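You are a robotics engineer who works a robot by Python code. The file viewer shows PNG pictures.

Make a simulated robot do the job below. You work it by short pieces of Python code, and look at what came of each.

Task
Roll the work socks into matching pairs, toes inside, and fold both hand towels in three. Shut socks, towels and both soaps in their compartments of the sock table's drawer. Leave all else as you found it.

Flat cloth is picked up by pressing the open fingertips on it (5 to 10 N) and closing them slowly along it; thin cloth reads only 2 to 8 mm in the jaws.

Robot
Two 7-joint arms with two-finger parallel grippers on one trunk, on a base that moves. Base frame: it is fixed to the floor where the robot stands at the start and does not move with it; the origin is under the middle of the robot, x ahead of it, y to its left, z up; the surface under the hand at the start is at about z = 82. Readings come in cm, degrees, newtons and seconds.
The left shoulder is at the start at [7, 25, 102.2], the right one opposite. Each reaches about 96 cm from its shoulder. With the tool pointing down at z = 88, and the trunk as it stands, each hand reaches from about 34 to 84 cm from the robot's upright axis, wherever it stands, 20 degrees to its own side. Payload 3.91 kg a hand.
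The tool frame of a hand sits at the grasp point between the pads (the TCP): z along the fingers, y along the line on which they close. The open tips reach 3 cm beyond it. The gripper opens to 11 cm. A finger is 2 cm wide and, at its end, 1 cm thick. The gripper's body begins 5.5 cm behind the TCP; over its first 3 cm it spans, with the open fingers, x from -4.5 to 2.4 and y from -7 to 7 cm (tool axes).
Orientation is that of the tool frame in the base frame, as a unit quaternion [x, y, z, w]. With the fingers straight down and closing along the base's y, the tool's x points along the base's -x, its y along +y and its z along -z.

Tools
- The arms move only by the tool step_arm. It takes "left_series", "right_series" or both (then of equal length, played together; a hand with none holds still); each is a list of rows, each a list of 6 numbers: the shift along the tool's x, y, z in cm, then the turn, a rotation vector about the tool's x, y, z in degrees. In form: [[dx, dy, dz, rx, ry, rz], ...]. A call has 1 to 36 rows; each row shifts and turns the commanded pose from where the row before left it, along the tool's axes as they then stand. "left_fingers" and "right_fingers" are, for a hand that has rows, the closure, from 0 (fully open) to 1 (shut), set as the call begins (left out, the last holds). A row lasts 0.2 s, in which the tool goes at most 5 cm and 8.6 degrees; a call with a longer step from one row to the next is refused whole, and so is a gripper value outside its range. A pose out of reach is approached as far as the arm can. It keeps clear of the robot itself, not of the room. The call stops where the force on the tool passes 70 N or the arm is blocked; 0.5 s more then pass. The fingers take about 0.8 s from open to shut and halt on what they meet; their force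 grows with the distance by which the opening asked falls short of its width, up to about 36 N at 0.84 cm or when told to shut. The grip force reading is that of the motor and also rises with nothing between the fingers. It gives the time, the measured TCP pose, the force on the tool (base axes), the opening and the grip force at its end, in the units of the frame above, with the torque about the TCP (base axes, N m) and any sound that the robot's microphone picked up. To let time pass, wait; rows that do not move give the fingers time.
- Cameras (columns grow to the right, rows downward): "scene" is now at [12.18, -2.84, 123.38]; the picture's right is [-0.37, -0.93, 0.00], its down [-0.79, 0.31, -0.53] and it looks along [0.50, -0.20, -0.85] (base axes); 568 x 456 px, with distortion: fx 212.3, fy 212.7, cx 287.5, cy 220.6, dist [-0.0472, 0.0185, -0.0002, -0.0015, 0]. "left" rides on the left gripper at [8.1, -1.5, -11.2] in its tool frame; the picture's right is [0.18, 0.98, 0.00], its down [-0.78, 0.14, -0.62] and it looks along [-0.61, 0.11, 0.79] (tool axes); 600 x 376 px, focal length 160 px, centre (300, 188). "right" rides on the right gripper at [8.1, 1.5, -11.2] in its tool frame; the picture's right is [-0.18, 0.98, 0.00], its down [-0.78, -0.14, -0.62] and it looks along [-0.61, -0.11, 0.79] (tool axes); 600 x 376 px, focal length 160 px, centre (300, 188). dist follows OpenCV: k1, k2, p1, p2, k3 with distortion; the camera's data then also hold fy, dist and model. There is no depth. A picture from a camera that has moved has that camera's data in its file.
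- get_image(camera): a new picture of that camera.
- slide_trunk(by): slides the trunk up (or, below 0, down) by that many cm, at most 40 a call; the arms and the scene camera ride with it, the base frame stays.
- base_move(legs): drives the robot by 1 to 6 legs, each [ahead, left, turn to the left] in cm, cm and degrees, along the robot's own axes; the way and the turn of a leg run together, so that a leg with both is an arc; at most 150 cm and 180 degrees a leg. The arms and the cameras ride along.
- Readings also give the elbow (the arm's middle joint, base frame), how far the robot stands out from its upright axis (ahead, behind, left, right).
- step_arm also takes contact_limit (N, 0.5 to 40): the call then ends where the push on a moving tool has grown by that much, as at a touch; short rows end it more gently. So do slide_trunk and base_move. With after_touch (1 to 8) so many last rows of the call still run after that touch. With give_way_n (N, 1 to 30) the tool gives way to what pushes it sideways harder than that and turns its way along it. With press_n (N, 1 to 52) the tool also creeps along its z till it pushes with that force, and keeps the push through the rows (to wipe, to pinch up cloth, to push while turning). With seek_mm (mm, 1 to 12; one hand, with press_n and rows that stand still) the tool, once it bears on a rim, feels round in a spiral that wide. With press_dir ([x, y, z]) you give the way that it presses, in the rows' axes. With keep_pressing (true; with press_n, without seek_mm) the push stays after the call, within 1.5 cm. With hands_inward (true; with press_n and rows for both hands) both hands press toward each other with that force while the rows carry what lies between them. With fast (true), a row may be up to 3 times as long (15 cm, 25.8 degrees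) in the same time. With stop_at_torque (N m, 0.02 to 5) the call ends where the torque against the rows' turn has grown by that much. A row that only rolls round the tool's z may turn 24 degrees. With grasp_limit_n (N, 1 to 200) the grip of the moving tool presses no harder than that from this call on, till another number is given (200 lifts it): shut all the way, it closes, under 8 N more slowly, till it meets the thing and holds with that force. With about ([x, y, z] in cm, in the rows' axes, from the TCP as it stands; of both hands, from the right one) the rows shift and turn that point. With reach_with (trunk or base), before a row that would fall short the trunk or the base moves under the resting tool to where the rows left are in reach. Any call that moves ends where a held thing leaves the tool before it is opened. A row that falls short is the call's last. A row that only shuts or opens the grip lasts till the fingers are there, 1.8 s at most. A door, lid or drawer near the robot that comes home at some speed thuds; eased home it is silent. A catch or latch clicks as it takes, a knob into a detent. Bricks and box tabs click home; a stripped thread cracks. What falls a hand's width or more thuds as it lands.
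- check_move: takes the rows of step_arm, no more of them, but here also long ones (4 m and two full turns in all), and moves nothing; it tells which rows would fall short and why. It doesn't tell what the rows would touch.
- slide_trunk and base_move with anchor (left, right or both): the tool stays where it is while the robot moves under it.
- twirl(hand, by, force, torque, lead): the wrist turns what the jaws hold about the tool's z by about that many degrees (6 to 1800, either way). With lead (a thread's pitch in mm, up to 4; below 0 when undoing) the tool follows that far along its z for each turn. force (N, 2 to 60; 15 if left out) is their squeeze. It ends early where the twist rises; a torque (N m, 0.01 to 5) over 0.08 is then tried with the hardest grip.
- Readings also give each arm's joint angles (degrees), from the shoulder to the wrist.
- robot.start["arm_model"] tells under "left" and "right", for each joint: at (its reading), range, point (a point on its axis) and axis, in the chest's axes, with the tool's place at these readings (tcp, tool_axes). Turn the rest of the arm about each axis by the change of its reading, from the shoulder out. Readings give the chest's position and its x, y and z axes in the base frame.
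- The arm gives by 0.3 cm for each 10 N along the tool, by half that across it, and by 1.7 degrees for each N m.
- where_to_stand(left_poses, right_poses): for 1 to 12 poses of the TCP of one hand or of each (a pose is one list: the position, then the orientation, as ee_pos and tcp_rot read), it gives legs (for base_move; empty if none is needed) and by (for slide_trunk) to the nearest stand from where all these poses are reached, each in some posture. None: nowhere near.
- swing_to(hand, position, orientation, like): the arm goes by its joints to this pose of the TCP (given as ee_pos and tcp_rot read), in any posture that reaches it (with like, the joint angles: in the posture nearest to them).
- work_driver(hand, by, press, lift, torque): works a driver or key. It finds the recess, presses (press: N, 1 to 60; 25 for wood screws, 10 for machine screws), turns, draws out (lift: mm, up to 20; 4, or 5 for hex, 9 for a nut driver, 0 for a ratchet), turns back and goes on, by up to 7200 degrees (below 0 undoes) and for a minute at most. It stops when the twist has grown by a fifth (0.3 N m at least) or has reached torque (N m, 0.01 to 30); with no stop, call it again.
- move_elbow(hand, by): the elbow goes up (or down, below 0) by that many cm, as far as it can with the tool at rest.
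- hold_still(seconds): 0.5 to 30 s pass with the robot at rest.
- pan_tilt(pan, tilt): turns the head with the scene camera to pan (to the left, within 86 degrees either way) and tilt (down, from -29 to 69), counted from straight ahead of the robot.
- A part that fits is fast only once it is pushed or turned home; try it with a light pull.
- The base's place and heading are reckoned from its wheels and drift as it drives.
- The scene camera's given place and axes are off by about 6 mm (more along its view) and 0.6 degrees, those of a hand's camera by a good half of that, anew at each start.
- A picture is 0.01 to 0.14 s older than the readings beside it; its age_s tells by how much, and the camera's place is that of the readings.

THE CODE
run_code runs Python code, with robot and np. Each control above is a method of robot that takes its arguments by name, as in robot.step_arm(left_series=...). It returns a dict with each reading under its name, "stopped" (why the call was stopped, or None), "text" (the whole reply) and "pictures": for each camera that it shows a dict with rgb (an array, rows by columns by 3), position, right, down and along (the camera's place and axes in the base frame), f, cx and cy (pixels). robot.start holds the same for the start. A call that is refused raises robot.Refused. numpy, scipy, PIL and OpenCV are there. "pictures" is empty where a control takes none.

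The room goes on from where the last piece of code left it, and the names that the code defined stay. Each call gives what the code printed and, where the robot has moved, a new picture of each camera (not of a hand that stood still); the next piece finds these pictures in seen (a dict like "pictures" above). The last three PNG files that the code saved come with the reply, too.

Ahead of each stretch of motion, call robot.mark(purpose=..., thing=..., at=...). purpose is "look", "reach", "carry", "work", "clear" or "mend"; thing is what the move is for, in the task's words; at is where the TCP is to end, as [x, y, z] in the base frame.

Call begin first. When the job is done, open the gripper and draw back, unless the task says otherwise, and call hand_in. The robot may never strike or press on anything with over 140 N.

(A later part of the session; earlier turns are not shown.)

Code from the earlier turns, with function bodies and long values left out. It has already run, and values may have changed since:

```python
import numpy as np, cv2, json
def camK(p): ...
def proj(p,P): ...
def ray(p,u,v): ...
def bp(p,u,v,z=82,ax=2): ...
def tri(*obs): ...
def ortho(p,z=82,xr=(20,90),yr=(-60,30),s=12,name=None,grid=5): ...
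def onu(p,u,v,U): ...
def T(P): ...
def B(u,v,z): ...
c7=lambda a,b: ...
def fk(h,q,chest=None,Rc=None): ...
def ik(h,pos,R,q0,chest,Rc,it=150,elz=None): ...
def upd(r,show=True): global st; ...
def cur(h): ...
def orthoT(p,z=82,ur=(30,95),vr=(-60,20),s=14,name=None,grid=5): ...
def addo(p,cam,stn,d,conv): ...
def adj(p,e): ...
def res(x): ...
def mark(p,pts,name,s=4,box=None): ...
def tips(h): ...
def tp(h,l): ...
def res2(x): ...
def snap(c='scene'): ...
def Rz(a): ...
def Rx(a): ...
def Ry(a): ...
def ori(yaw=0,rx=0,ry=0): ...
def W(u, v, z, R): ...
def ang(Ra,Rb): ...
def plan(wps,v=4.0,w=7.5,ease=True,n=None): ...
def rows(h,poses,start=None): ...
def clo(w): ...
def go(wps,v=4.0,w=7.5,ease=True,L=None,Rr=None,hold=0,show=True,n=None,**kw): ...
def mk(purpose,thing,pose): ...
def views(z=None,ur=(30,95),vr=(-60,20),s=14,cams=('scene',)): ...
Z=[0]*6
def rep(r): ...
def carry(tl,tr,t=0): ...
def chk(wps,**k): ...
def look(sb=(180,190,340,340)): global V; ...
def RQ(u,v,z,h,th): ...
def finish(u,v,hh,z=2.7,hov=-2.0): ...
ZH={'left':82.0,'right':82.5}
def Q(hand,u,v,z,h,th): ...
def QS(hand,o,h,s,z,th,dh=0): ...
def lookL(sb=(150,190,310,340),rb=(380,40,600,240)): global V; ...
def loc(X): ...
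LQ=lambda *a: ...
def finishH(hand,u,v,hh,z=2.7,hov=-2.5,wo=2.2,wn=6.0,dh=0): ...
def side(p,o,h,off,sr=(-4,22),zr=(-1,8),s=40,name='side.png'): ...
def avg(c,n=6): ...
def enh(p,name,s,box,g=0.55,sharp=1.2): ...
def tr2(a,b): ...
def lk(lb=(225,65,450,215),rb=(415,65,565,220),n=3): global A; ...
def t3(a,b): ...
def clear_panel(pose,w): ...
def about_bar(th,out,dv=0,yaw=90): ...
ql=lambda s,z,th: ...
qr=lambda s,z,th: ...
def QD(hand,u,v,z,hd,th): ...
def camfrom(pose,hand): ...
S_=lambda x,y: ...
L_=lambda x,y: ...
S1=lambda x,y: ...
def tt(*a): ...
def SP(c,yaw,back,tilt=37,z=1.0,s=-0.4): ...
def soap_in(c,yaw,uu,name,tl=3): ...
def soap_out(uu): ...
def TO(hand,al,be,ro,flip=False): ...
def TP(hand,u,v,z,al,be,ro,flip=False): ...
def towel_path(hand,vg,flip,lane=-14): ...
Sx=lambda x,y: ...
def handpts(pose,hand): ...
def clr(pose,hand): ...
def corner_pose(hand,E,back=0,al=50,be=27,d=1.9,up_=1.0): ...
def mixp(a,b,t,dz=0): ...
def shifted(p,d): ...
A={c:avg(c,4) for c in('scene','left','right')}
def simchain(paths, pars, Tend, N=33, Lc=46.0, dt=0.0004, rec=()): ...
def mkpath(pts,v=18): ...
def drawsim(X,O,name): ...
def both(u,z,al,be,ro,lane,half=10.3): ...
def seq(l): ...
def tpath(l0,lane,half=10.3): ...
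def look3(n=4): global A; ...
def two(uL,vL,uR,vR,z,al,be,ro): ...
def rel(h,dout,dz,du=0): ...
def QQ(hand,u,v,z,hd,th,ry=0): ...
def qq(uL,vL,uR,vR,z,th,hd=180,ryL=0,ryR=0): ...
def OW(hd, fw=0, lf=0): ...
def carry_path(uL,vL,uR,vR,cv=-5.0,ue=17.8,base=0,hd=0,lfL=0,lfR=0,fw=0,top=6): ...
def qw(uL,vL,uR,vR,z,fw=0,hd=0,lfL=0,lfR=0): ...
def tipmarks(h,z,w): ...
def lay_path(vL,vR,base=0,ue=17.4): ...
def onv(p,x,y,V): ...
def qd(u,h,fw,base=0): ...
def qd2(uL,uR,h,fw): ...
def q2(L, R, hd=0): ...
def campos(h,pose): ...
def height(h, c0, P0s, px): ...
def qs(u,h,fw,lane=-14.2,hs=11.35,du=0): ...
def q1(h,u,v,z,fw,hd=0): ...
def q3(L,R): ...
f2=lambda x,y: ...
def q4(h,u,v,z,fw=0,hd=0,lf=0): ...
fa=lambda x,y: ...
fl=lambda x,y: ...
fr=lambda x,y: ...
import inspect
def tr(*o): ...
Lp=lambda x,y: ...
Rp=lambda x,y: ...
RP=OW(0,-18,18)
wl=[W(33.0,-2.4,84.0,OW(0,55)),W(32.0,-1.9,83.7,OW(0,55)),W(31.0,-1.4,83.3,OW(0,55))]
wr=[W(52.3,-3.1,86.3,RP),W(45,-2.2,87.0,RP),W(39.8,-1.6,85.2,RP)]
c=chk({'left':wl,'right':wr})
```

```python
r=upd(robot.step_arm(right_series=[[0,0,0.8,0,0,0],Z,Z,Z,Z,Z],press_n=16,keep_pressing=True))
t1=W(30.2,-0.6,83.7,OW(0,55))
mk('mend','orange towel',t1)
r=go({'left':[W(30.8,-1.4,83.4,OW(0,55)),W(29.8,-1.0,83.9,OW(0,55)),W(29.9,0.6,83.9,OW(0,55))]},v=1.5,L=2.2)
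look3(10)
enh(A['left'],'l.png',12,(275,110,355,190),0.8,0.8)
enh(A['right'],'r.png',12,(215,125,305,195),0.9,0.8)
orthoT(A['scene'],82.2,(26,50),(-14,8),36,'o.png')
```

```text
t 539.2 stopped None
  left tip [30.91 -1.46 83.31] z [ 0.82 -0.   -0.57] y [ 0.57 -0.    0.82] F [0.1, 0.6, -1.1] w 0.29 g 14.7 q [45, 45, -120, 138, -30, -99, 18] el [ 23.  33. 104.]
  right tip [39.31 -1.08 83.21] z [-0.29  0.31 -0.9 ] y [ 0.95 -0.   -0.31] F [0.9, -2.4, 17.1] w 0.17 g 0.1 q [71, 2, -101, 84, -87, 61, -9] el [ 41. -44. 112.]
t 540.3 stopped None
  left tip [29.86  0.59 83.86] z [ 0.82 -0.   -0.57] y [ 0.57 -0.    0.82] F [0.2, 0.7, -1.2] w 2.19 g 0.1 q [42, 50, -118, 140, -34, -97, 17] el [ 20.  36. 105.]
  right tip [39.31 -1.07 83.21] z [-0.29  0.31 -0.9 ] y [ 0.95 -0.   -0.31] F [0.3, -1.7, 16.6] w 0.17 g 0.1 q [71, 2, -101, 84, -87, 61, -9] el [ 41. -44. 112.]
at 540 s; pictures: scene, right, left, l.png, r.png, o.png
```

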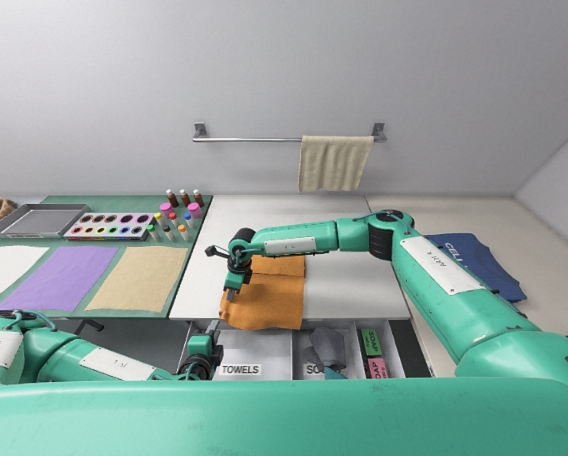

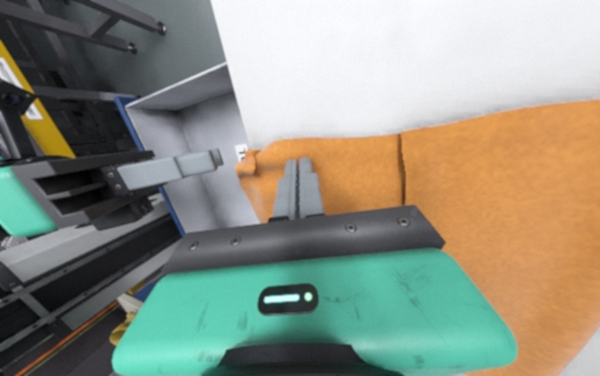

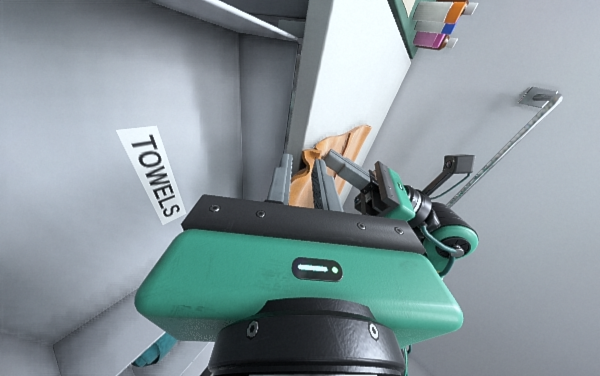

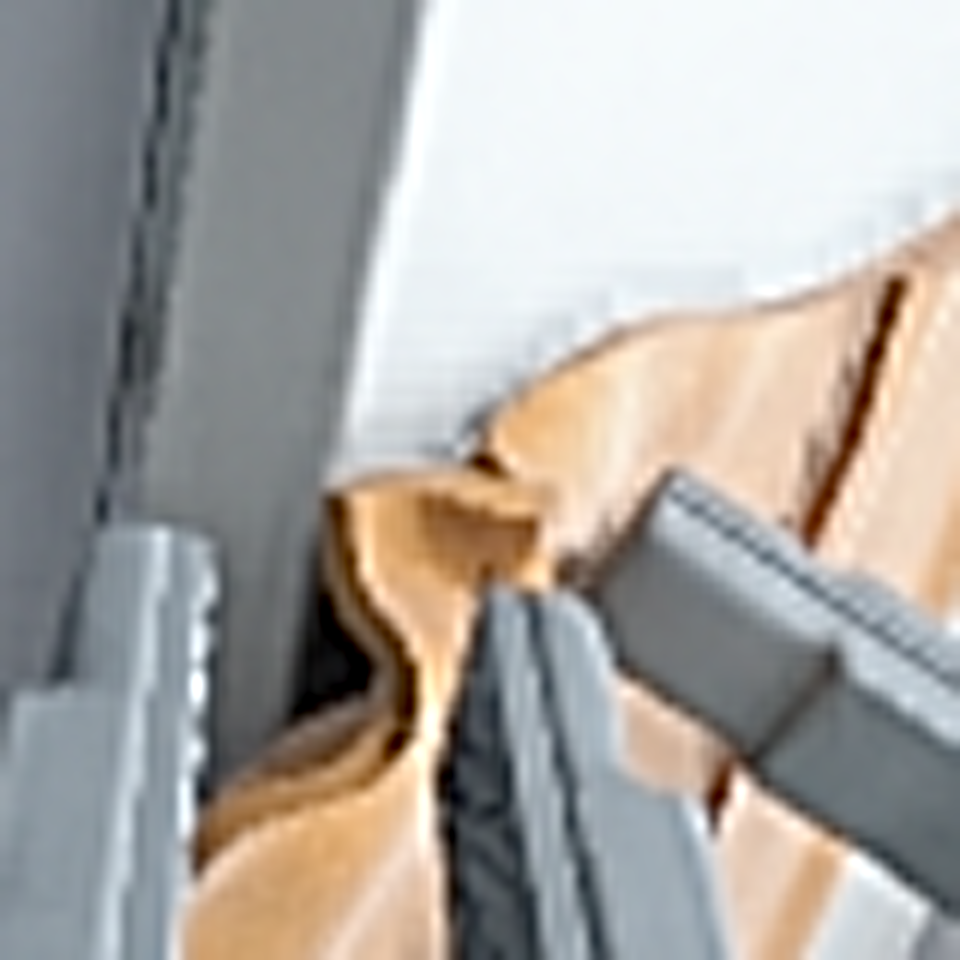

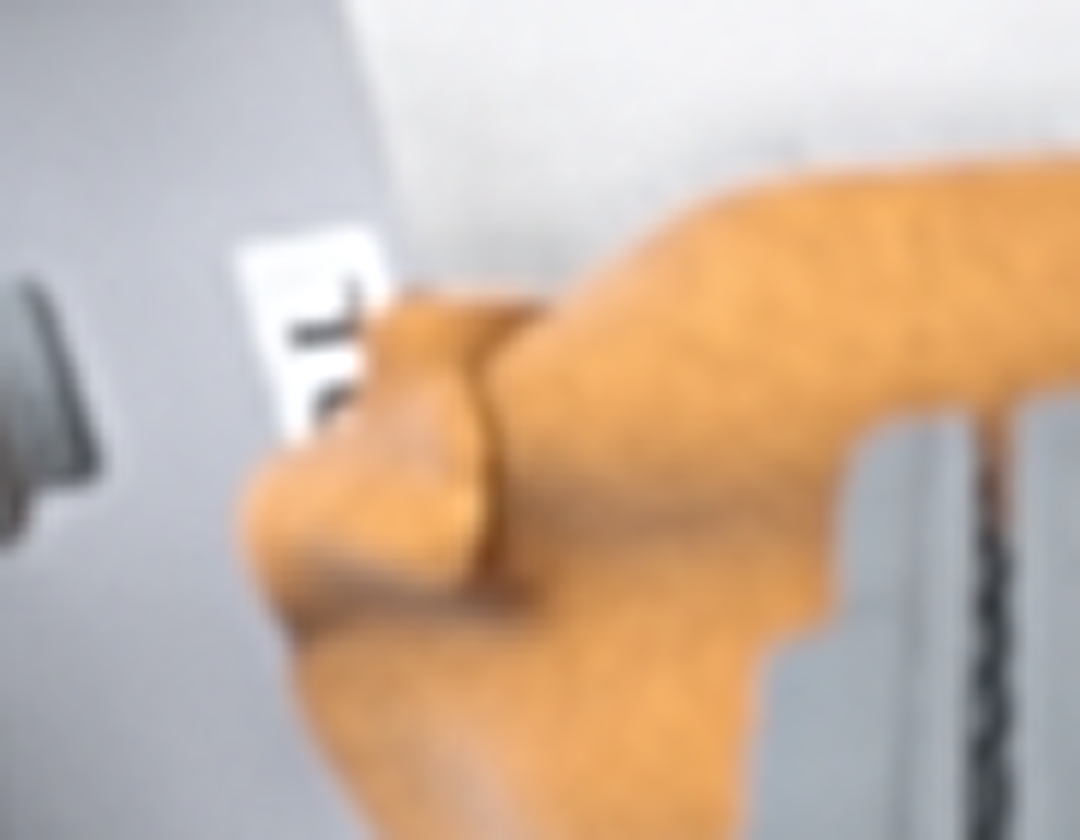

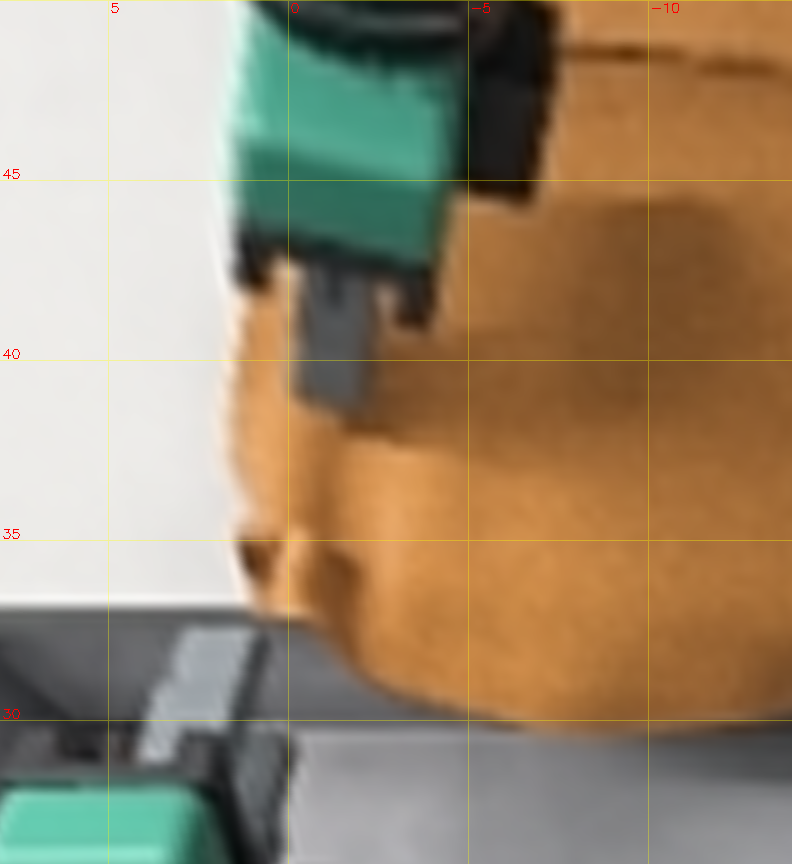

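```python
Lp=lambda x,y:(A['left'],275+x/12-0.5,110+y/12-0.5)
Rp=lambda x,y:(A['right'],215+x/12-0.5,125+y/12-0.5)
for n,a,b in [('P1',(335,495),(380,310)),('P3',(490,430),(720,200)),('X',(500,480),(545,310)),('X2',(545,510),(490,360)),('top',(420,720),(245,510))]:
    P,e=tri(Lp(*a),Rp(*b)); print(n,T(P).round(2),e)
# table edge in both
for c,pts in (('left',[Lp(340,470),Lp(425,10)]),('right',[Rp(400,290),Rp(345,5)])):
    for p in pts: print(c,T(bp(p[0],p[1],p[2],81.75)).round(2))
# own finger tips seen by the right camera
print(T(bp(*Rp(95,470),84.7)),T(bp(*Rp(30,280),84.7)))
```

```text
P1 [32.4   1.05 82.17] [0.29, 0.29]
P3 [36.04  1.14 81.91] [0.69, 0.69]
X [34.71  0.85 82.78] [0.31, 0.31]
X2 [34.56  0.68 83.44] [0.18, 0.18]
top [31.71 -0.38 83.92] [0.26, 0.26]
left [33.22  0.6  81.75]
left [33.06  4.96 81.75]
right [32.51  1.46 81.75]
right [32.77  4.04 81.75]
[31.14354494  0.49152547 84.7       ] [31.12283481  2.15841863 84.7       ]
at 540 s; pictures: none, as the robot has not moved
```

```python
w=[W(31.2,1.3,83.4,OW(0,55)),W(32.95,1.3,82.35,OW(0,55))]
mk('mend','orange towel',w[-1])
r=go({'left':w},v=1.2,contact_limit=3)
look3(6)
enh(A['left'],'l0.png',12,(275,110,355,190),0.8,0.8)
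r=upd(robot.step_arm(left_series=[Z],left_fingers=1.0,grasp_limit_n=20))
look3(8)
enh(A['left'],'l.png',12,(275,110,355,190),0.8,0.8)
enh(A['right'],'r.png',12,(215,125,305,195),0.9,0.8)
```

```text
t 542.2 stopped None
  left tip [32.98  1.34 82.36] z [ 0.82  0.   -0.57] y [0.57 0.01 0.82] F [-0.1, 0.7, -0.7] w 2.19 g 0.3 q [44, 52, -115, 136, -30, -91, 18] el [ 21.  36. 106.]
  right tip [39.31 -1.07 83.21] z [-0.29  0.31 -0.9 ] y [ 0.95 -0.   -0.31] F [0.9, -2.6, 17.0] w 0.17 g 0.1 q [71, 2, -101, 84, -87, 61, -9] el [ 41. -44. 112.]
t 543.5 stopped None
  left tip [32.97  1.32 82.45] z [ 0.82  0.01 -0.57] y [0.57 0.   0.82] F [-0.4, 1.2, 0.0] w 0.13 g 35.9 q [44, 51, -115, 136, -30, -92, 17] el [ 21.  36. 106.]
  right tip [39.31 -1.07 83.21] z [-0.29  0.31 -0.9 ] y [ 0.95 -0.   -0.31] F [0.9, -2.4, 16.8] w 0.17 g 0.0 q [71, 2, -101, 84, -87, 61, -9] el [ 41. -44. 112.]
at 544 s; pictures: scene, left, l0.png, l.png, r.png
```

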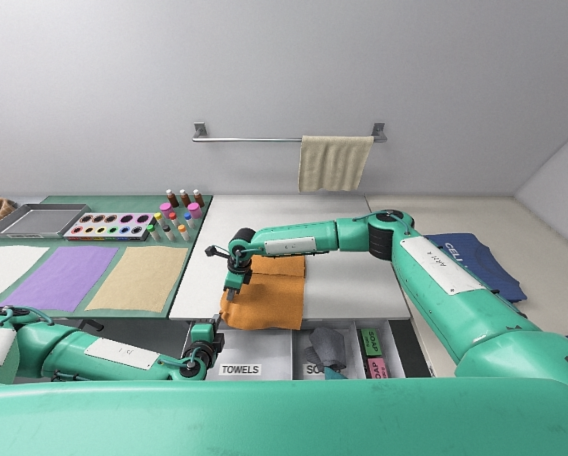

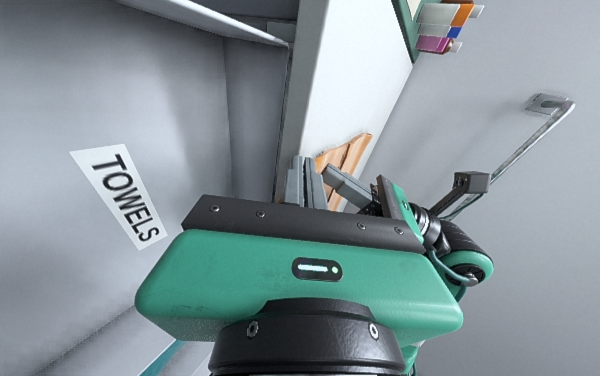

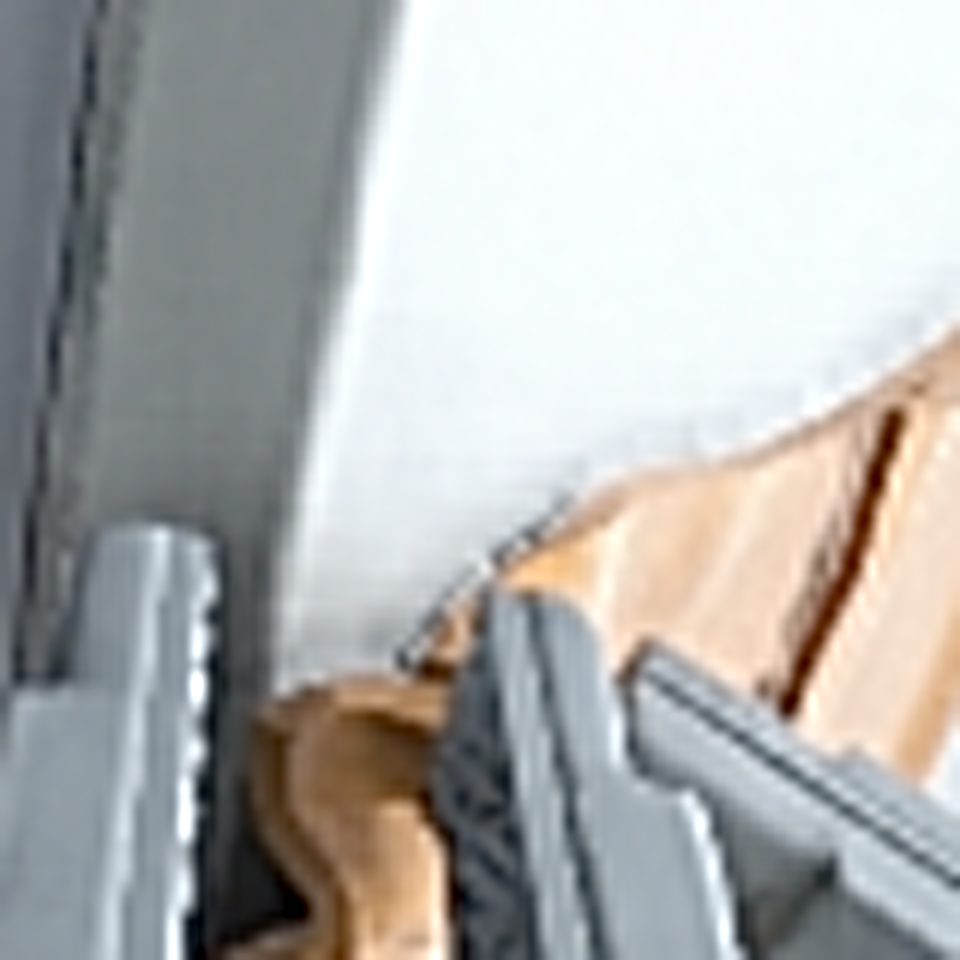

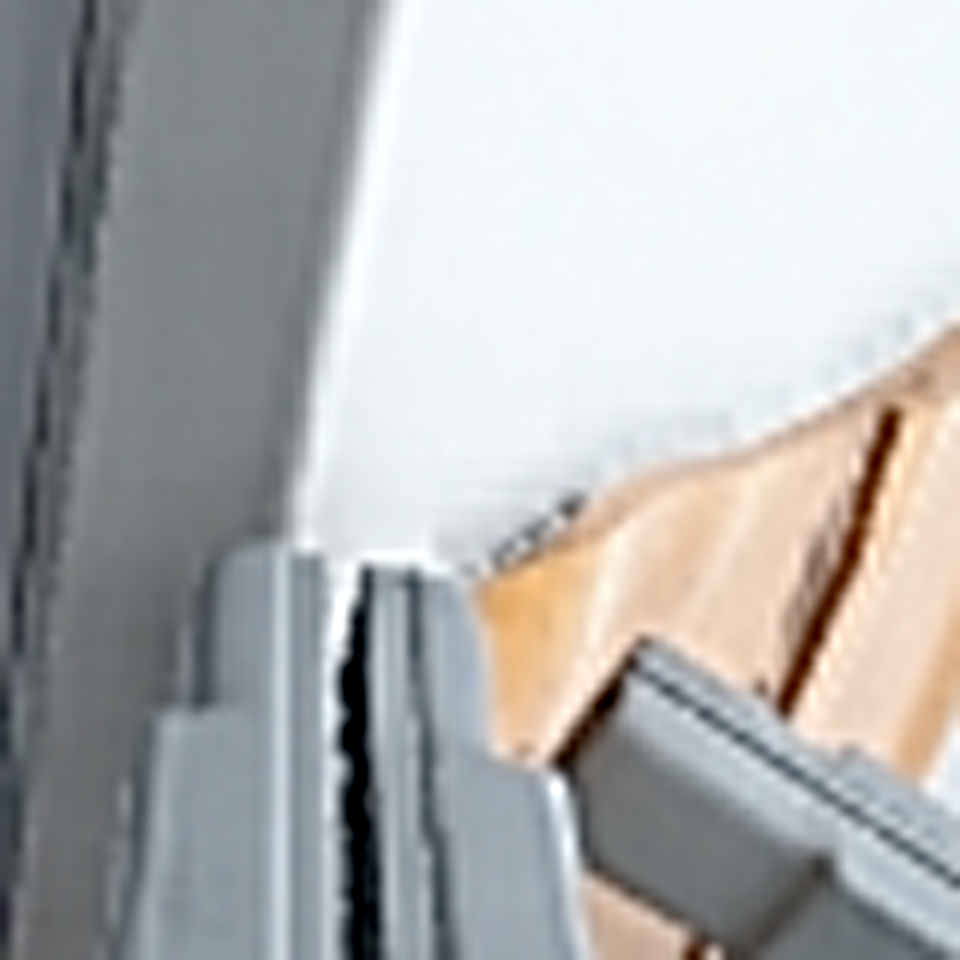

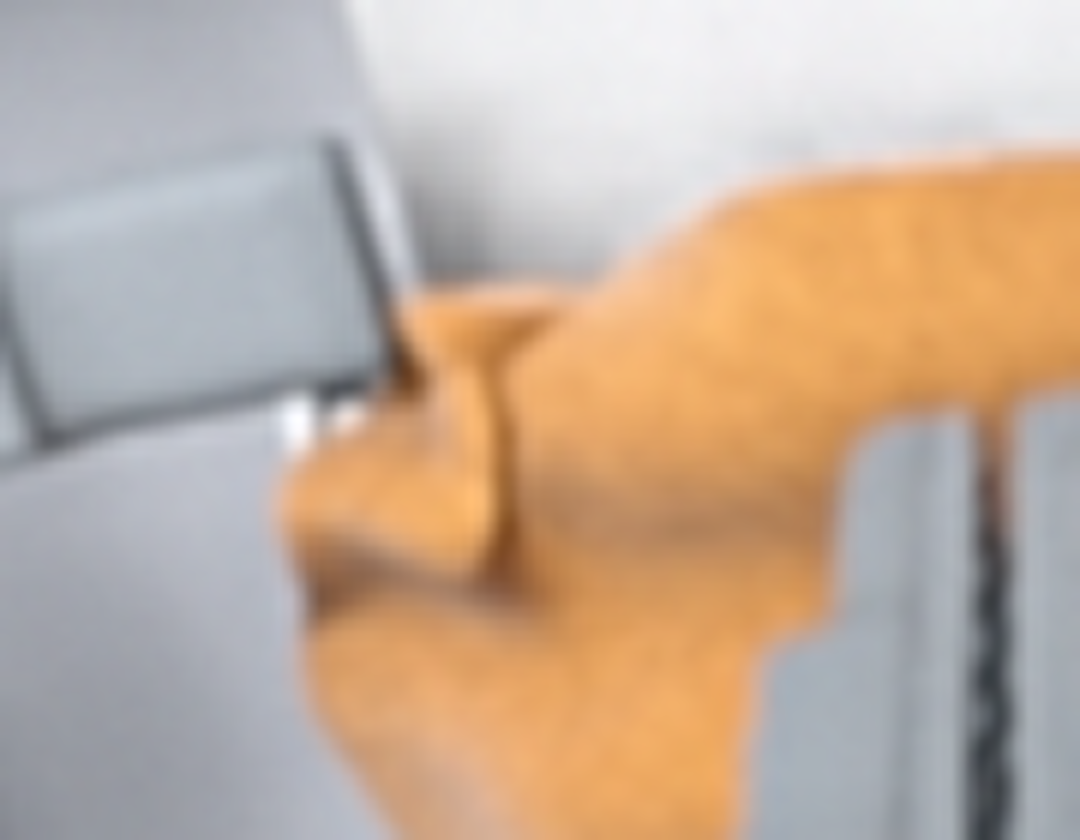

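```python
r=go({'left':[W(32.8,0.95,82.45,OW(0,55))]},v=1.0,L=3.2,hold=2)
p,R=cur('right')
d=R.T@(B(-1.4,0,0)-B(0,0,0))
rw=[list(d/3)+[0,0,0]]*3
r=upd(robot.step_arm(right_series=rw+[Z],press_n=14,keep_pressing=True))
look3(8)
enh(A['left'],'l.png',12,(265,120,345,200),0.8,0.8)
enh(A['right'],'r.png',12,(215,125,305,195),0.9,0.8)
orthoT(A['scene'],82.2,(26,70),(-36,8),20,'o.png')
```

```text
t 544.2 stopped None
  left tip [32.74  0.98 82.31] z [ 0.82  0.   -0.58] y [ 0.58 -0.    0.82] F [-0.1, 0.9, -0.8] w 3.23 g 0.0 q [44, 51, -115, 136, -30, -92, 17] el [ 21.  36. 105.]
  right tip [39.31 -1.07 83.21] z [-0.29  0.31 -0.9 ] y [ 0.95 -0.   -0.31] F [0.7, -2.5, 16.7] w 0.17 g 0.1 q [71, 2, -101, 84, -87, 61, -9] el [ 41. -44. 112.]
t 545.2 stopped None
  left tip [32.76  1.01 82.31] z [ 0.82  0.   -0.58] y [ 0.58 -0.    0.82] F [-0.1, 1.1, -1.0] w 3.23 g 0.1 q [44, 51, -115, 136, -30, -92, 17] el [ 21.  36. 105.]
  right tip [38.04 -0.99 83.22] z [-0.29  0.31 -0.9 ] y [ 0.95 -0.   -0.31] F [2.0, 0.6, 11.3] w 0.23 g 0.1 q [71, 2, -101, 86, -88, 61, -7] el [ 41. -44. 112.]
at 545 s; pictures: scene, right, left, l.png, r.png, o.png
```

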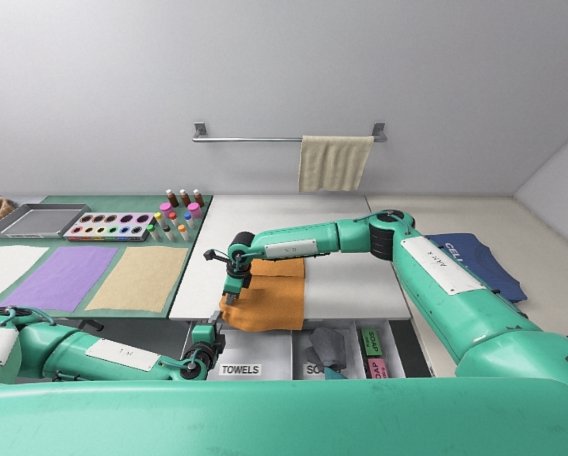

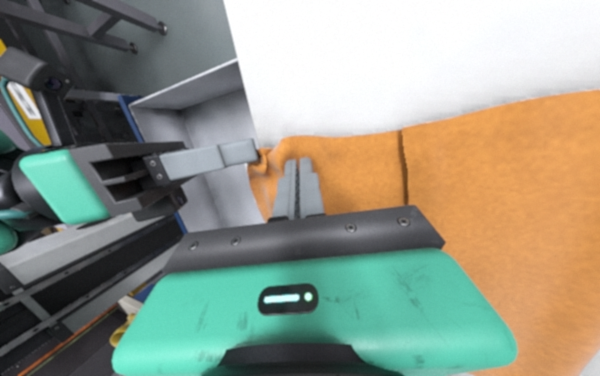

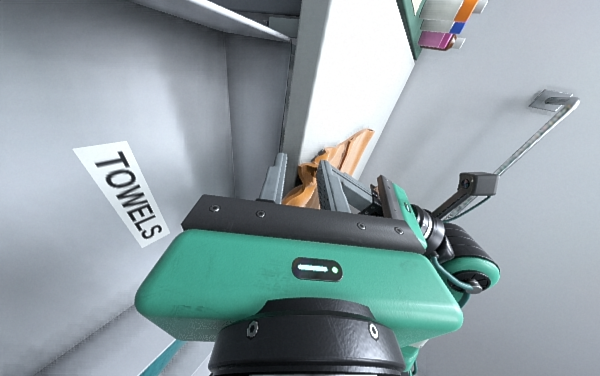

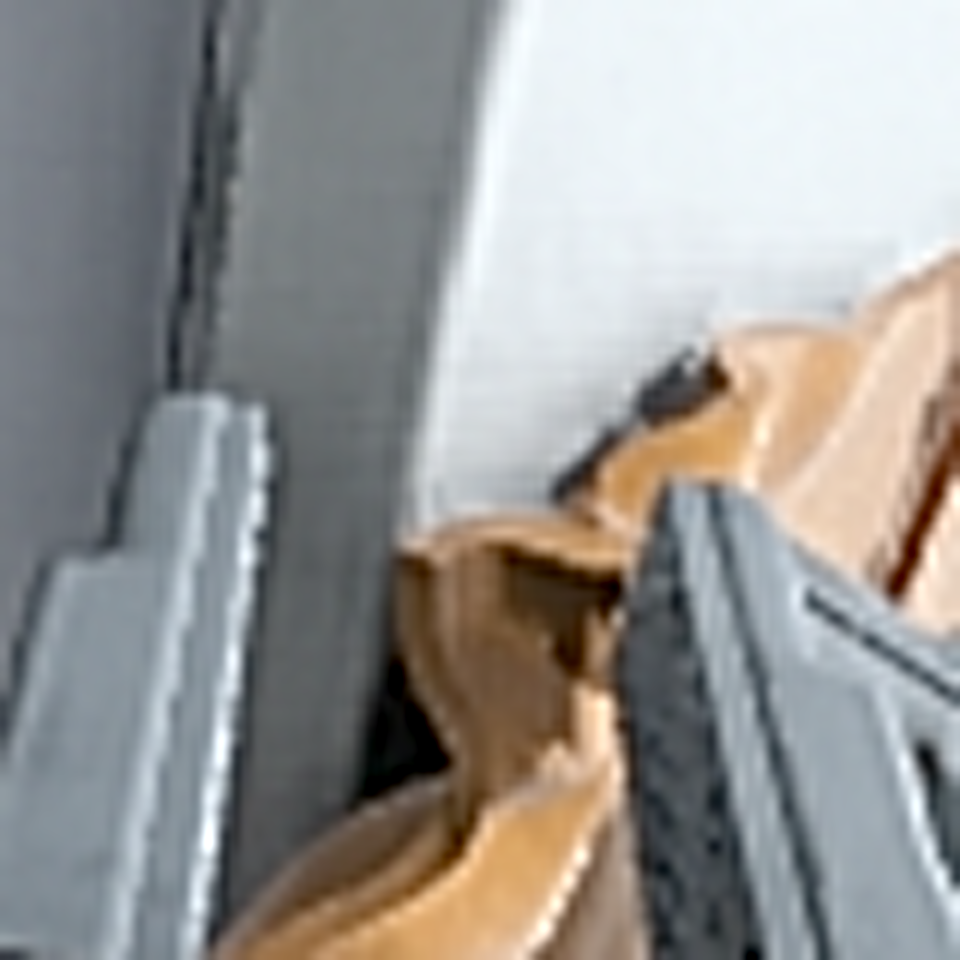

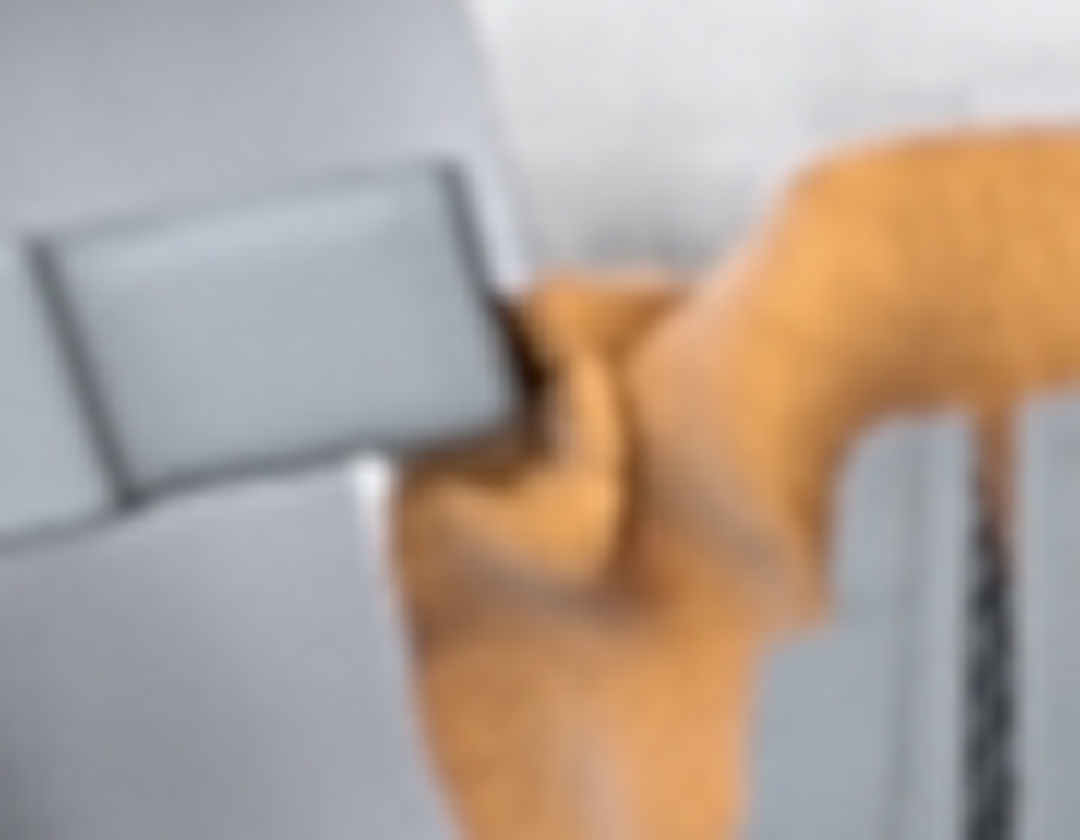

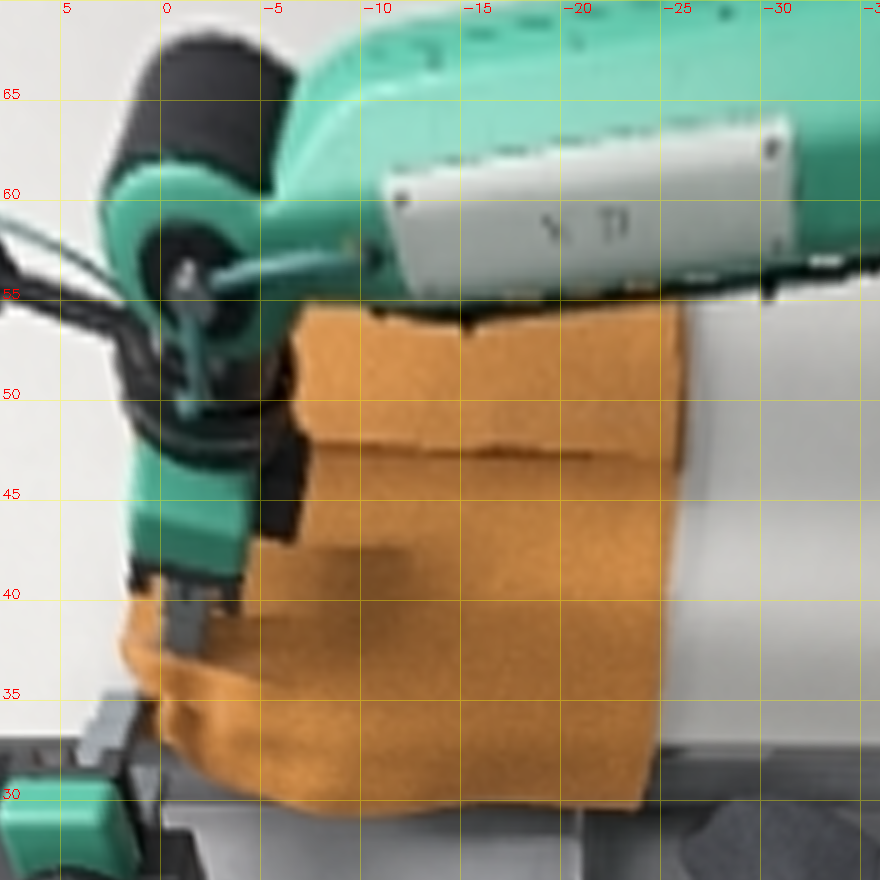

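```python
Rm=OW(0,55)
yv=np.array([0.574,0,0.819])
def UP(u,v,z,w=3.23): # upper pad tip at (u,v,z)
    c=np.array([u,v,z])-yv*w/2
    return W(c[0],c[1],c[2],Rm)
r=go({'left':[UP(34.1,1.0,83.7),UP(34.3,1.0,83.0),UP(34.3,1.0,81.9)]},v=0.7,contact_limit=3)
look3(6)
enh(A['left'],'l.png',12,(265,120,345,200),0.8,0.8)
enh(A['right'],'r.png',12,(215,125,305,195),0.9,0.8)
```

```text
t 546.9 stopped stopped in row 4 (left hand): the force on the tool changed by as much as was asked; the commanded pose now lies on the row's line, as far along as the tool got
  left tip [33.38  0.95 81.31] z [ 0.82 -0.01 -0.57] y [0.57 0.   0.82] F [-0.2, 0.9, 0.5] w 3.25 g 0.6 q [44, 51, -116, 134, -30, -90, 19] el [ 21.  36. 105.]
  right tip [38.   -1.01 83.22] z [-0.29  0.32 -0.9 ] y [ 0.95 -0.   -0.31] F [2.4, 0.6, 13.6] w 0.21 g 0.0 q [71, 3, -101, 86, -88, 61, -7] el [ 41. -44. 112.]
at 547 s; pictures: scene, left, l.png, r.png
```

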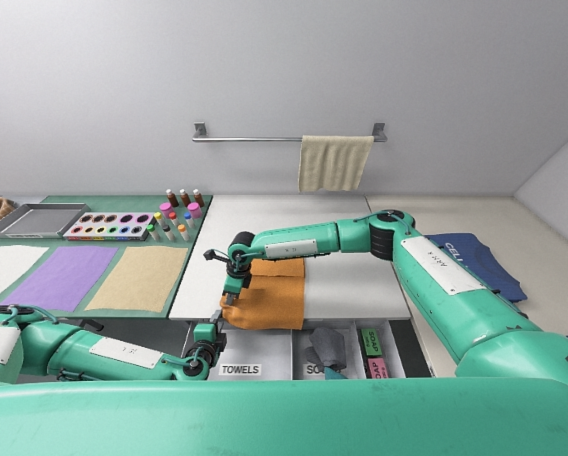

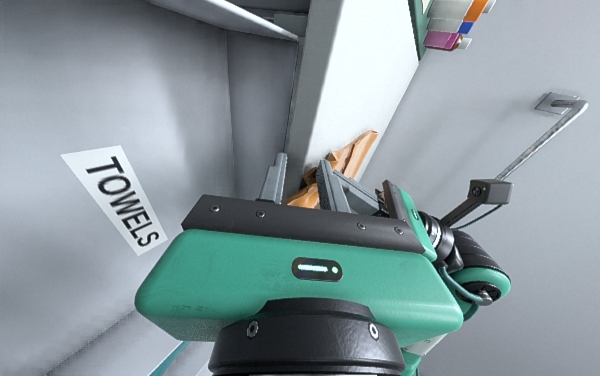

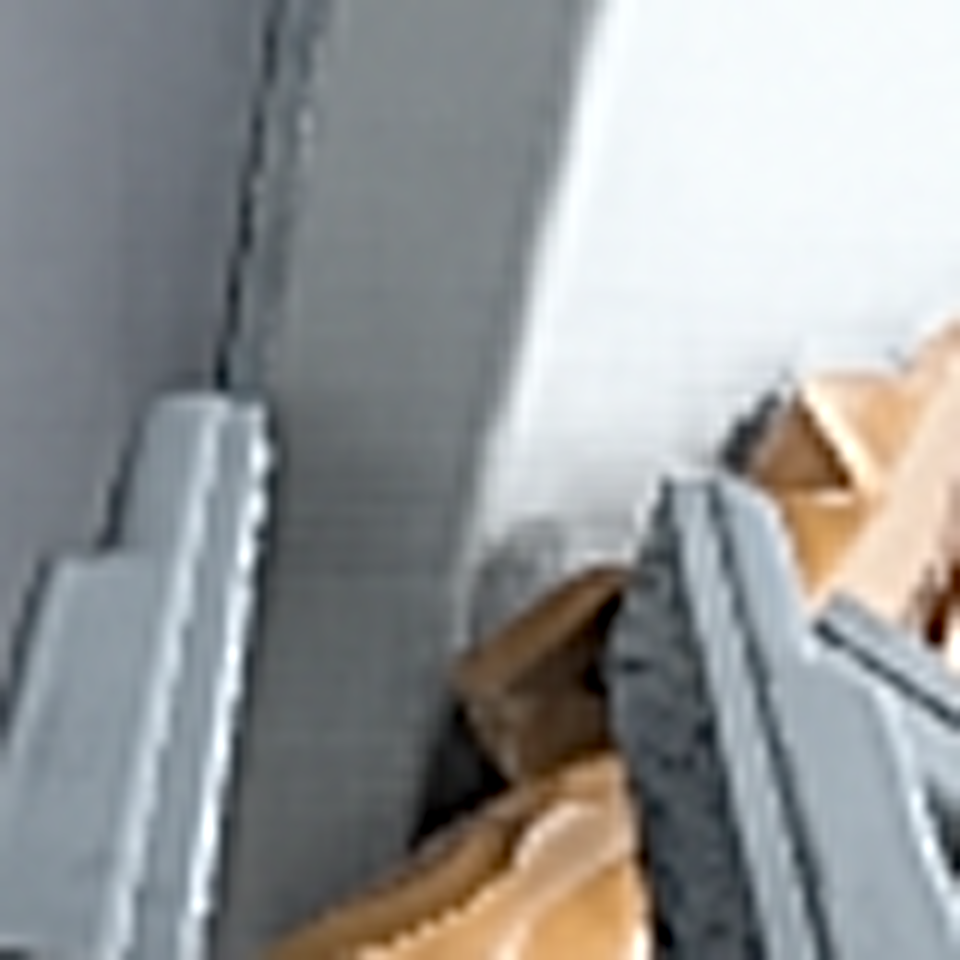

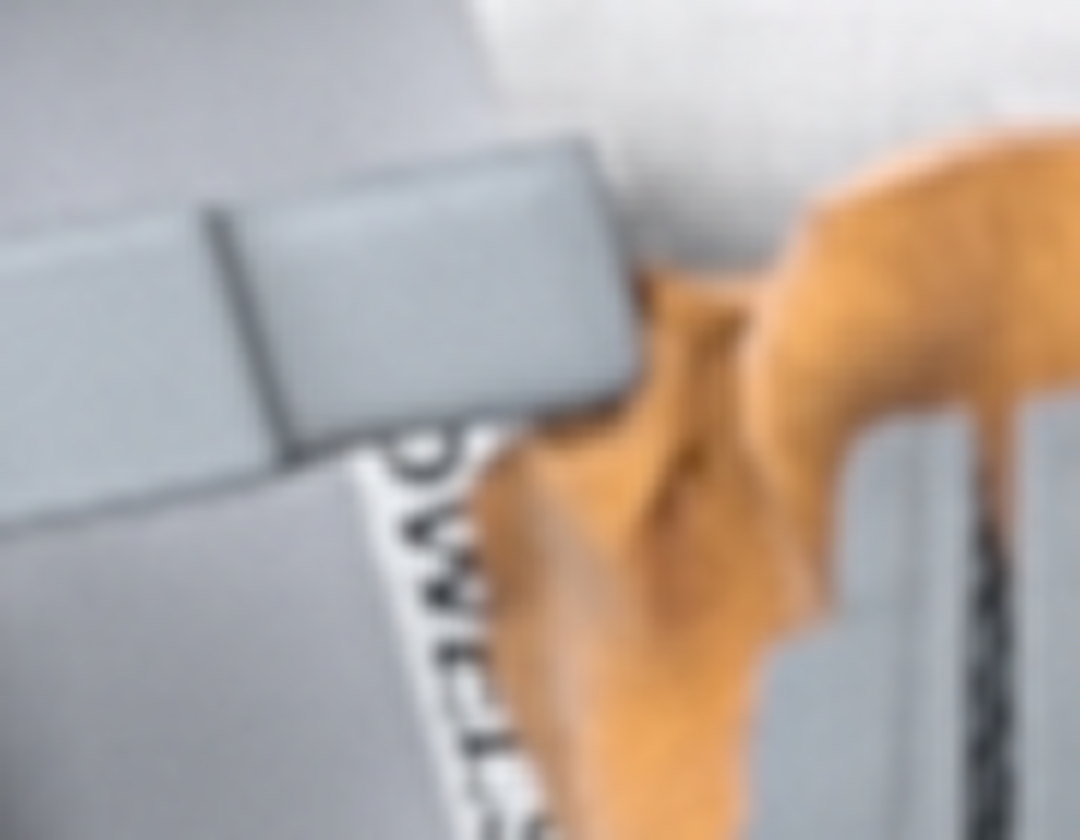

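```python
p,R=cur('left')
d=R.T@(B(-1.2,0.15,0)-B(0,0,0))
dn=R.T@np.array([0,0,-1.])
r=upd(robot.step_arm(left_series=[Z]+[list(d/3)+[0,0,0]]*3,press_n=4,press_dir=dn.tolist()))
look3(6)
enh(A['left'],'l.png',12,(265,120,345,200),0.8,0.8)
enh(A['right'],'r.png',12,(215,125,305,195),0.9,0.8)
```

```text
t 548.3 stopped None
  left tip [32.16  1.11 80.97] z [ 0.82 -0.01 -0.57] y [0.57 0.   0.82] F [0.3, 1.0, -0.1] w 3.25 g 0.2 q [43, 51, -116, 134, -32, -91, 19] el [ 21.  36. 105.]
  right tip [38.01 -1.   83.21] z [-0.29  0.31 -0.9 ] y [ 0.95 -0.   -0.31] F [1.0, 0.0, 13.7] w 0.19 g 0.1 q [71, 2, -101, 86, -88, 61, -7] el [ 41. -44. 112.]
at 548 s; pictures: scene, left, l.png, r.png
```

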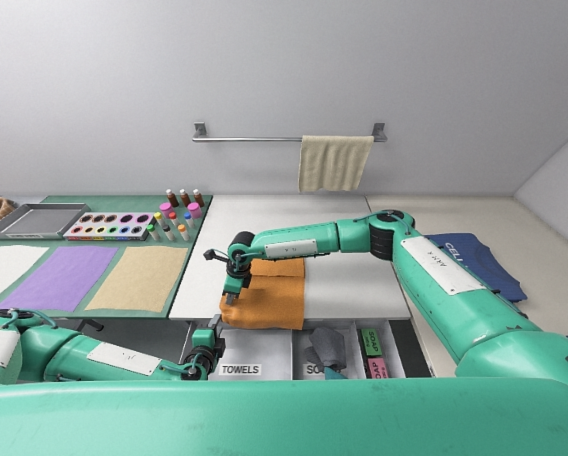

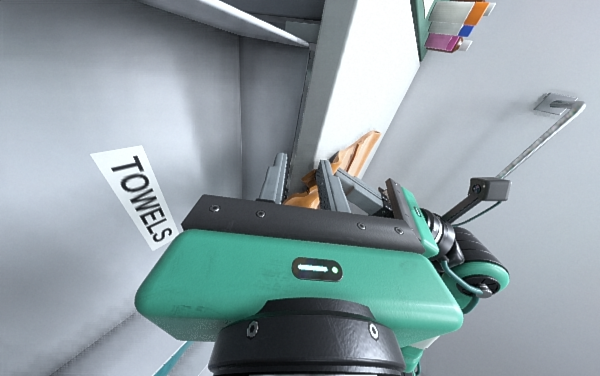

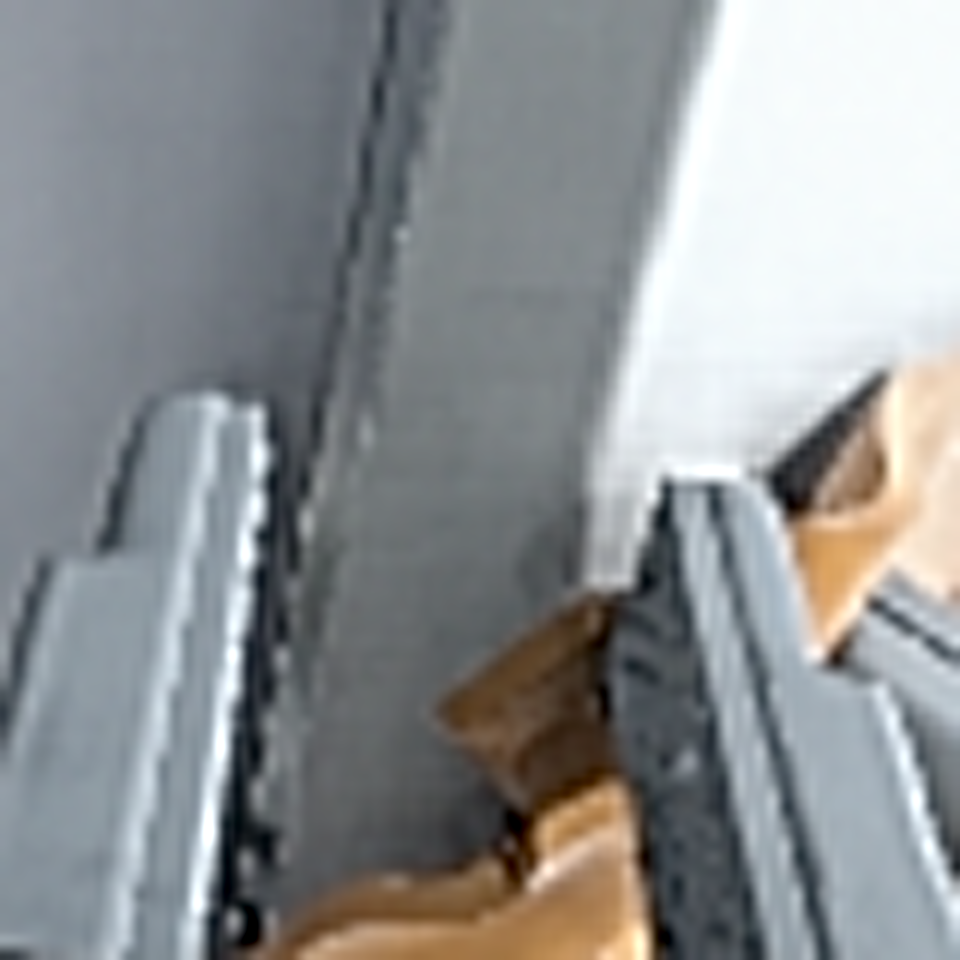

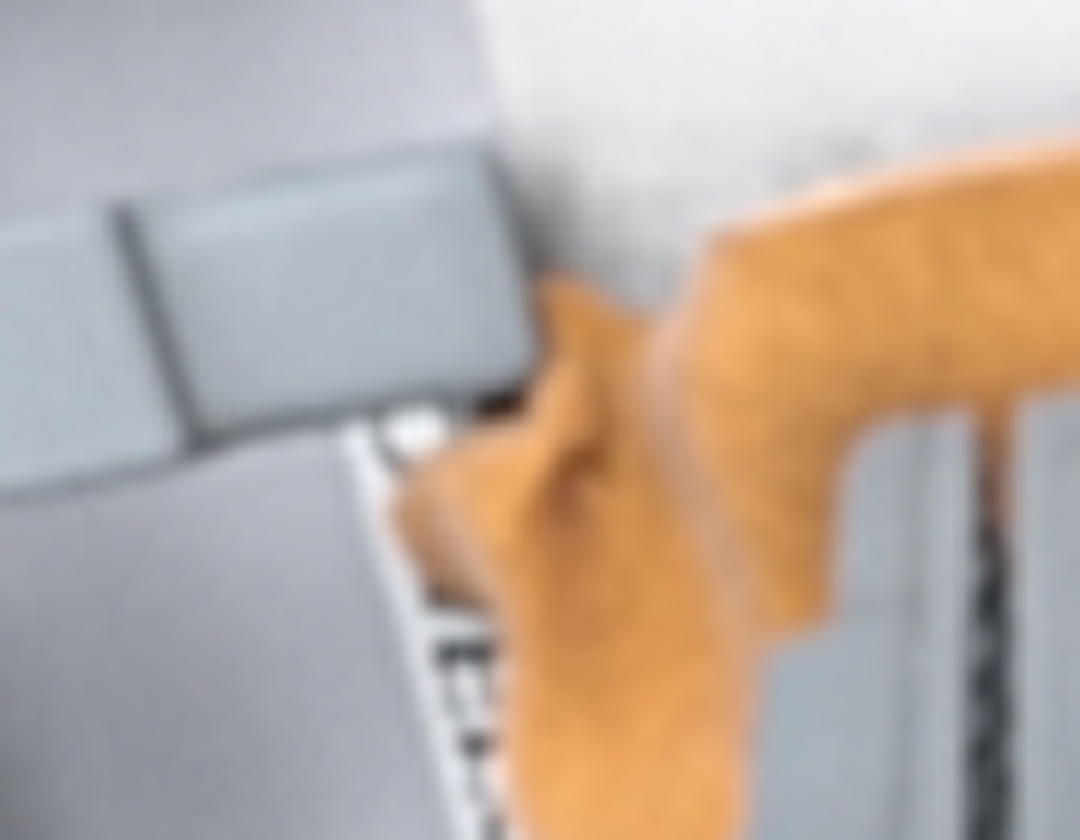

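```python
for z in (81.2,81.6,82.0,82.4):
    print(z,T(bp(A['left'],265+440/12-.5,120+715/12-.5,z)).round(2),T(bp(A['left'],265+600/12-.5,120+595/12-.5,z)).round(2),T(bp(A['left'],265+530/12-.5,120+820/12-.5,z)).round(2))
print(T(bp(A['left'],265+585/12-.5,120+480/12-.5,81.75)).round(2))
enh(A['scene'],'s.png',22,(205,305,245,340),0.9,0.8)
```

```text
81.2 [32.38 -0.66 81.2 ] [35.21 -0.51 81.2 ] [35.05 -3.35 81.2 ]
81.6 [ 3.16e+01 -6.00e-02  8.16e+01] [3.426e+01 7.000e-02 8.160e+01] [34.1  -2.59 81.6 ]
82.0 [30.82  0.53 82.  ] [33.31  0.66 82.  ] [33.16 -1.83 82.  ]
82.4 [30.04  1.13 82.4 ] [32.36  1.25 82.4 ] [32.22 -1.07 82.4 ]
[32.91  1.83 81.75]
at 548 s; pictures: s.png
```

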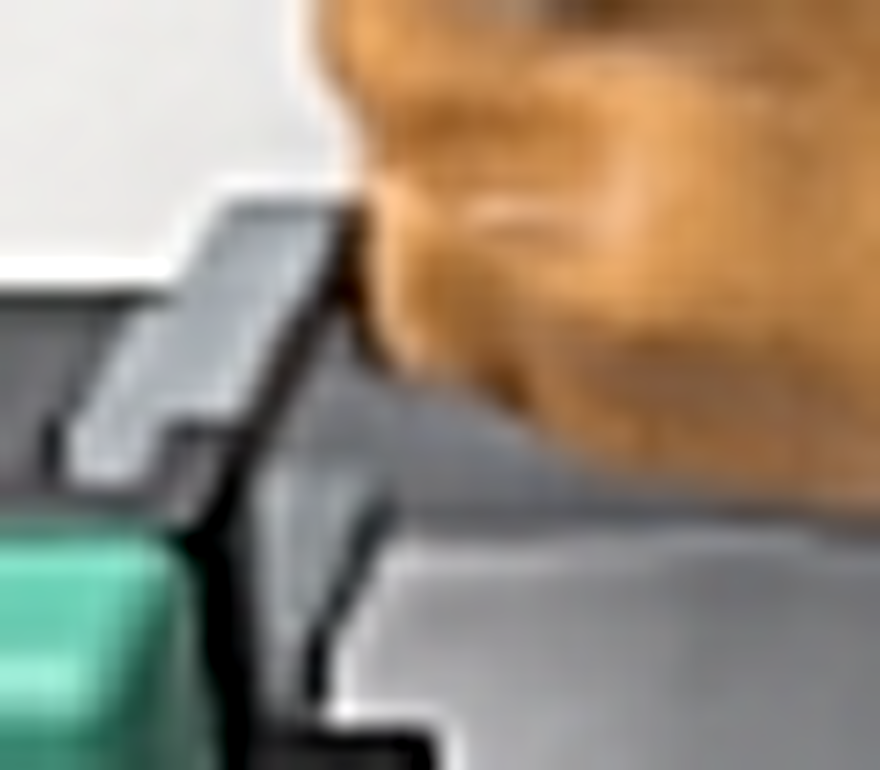

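```python
L0=A['left']
r=go({'left':[W(32.3,1.0,82.0,Rm),W(32.9,0.2,82.2,Rm)]},v=0.8,contact_limit=3)
look3(8)
enh(A['left'],'l.png',12,(265,120,345,200),0.8,0.8)
enh(A['right'],'r.png',12,(215,125,305,195),0.9,0.8)
```

```text
t 549.6 stopped None
  left tip [32.87  0.25 82.26] z [ 0.82 -0.   -0.58] y [ 0.58 -0.    0.82] F [-0.1, 0.9, -1.1] w 3.23 g 0.1 q [43, 50, -115, 136, -30, -92, 17] el [ 21.  35. 105.]
  right tip [38.02 -1.   83.21] z [-0.29  0.32 -0.9 ] y [ 0.95 -0.   -0.31] F [0.7, 0.4, 14.0] w 0.19 g 0.2 q [71, 2, -101, 86, -88, 61, -7] el [ 41. -44. 112.]
at 550 s; pictures: scene, left, l.png, r.png
```

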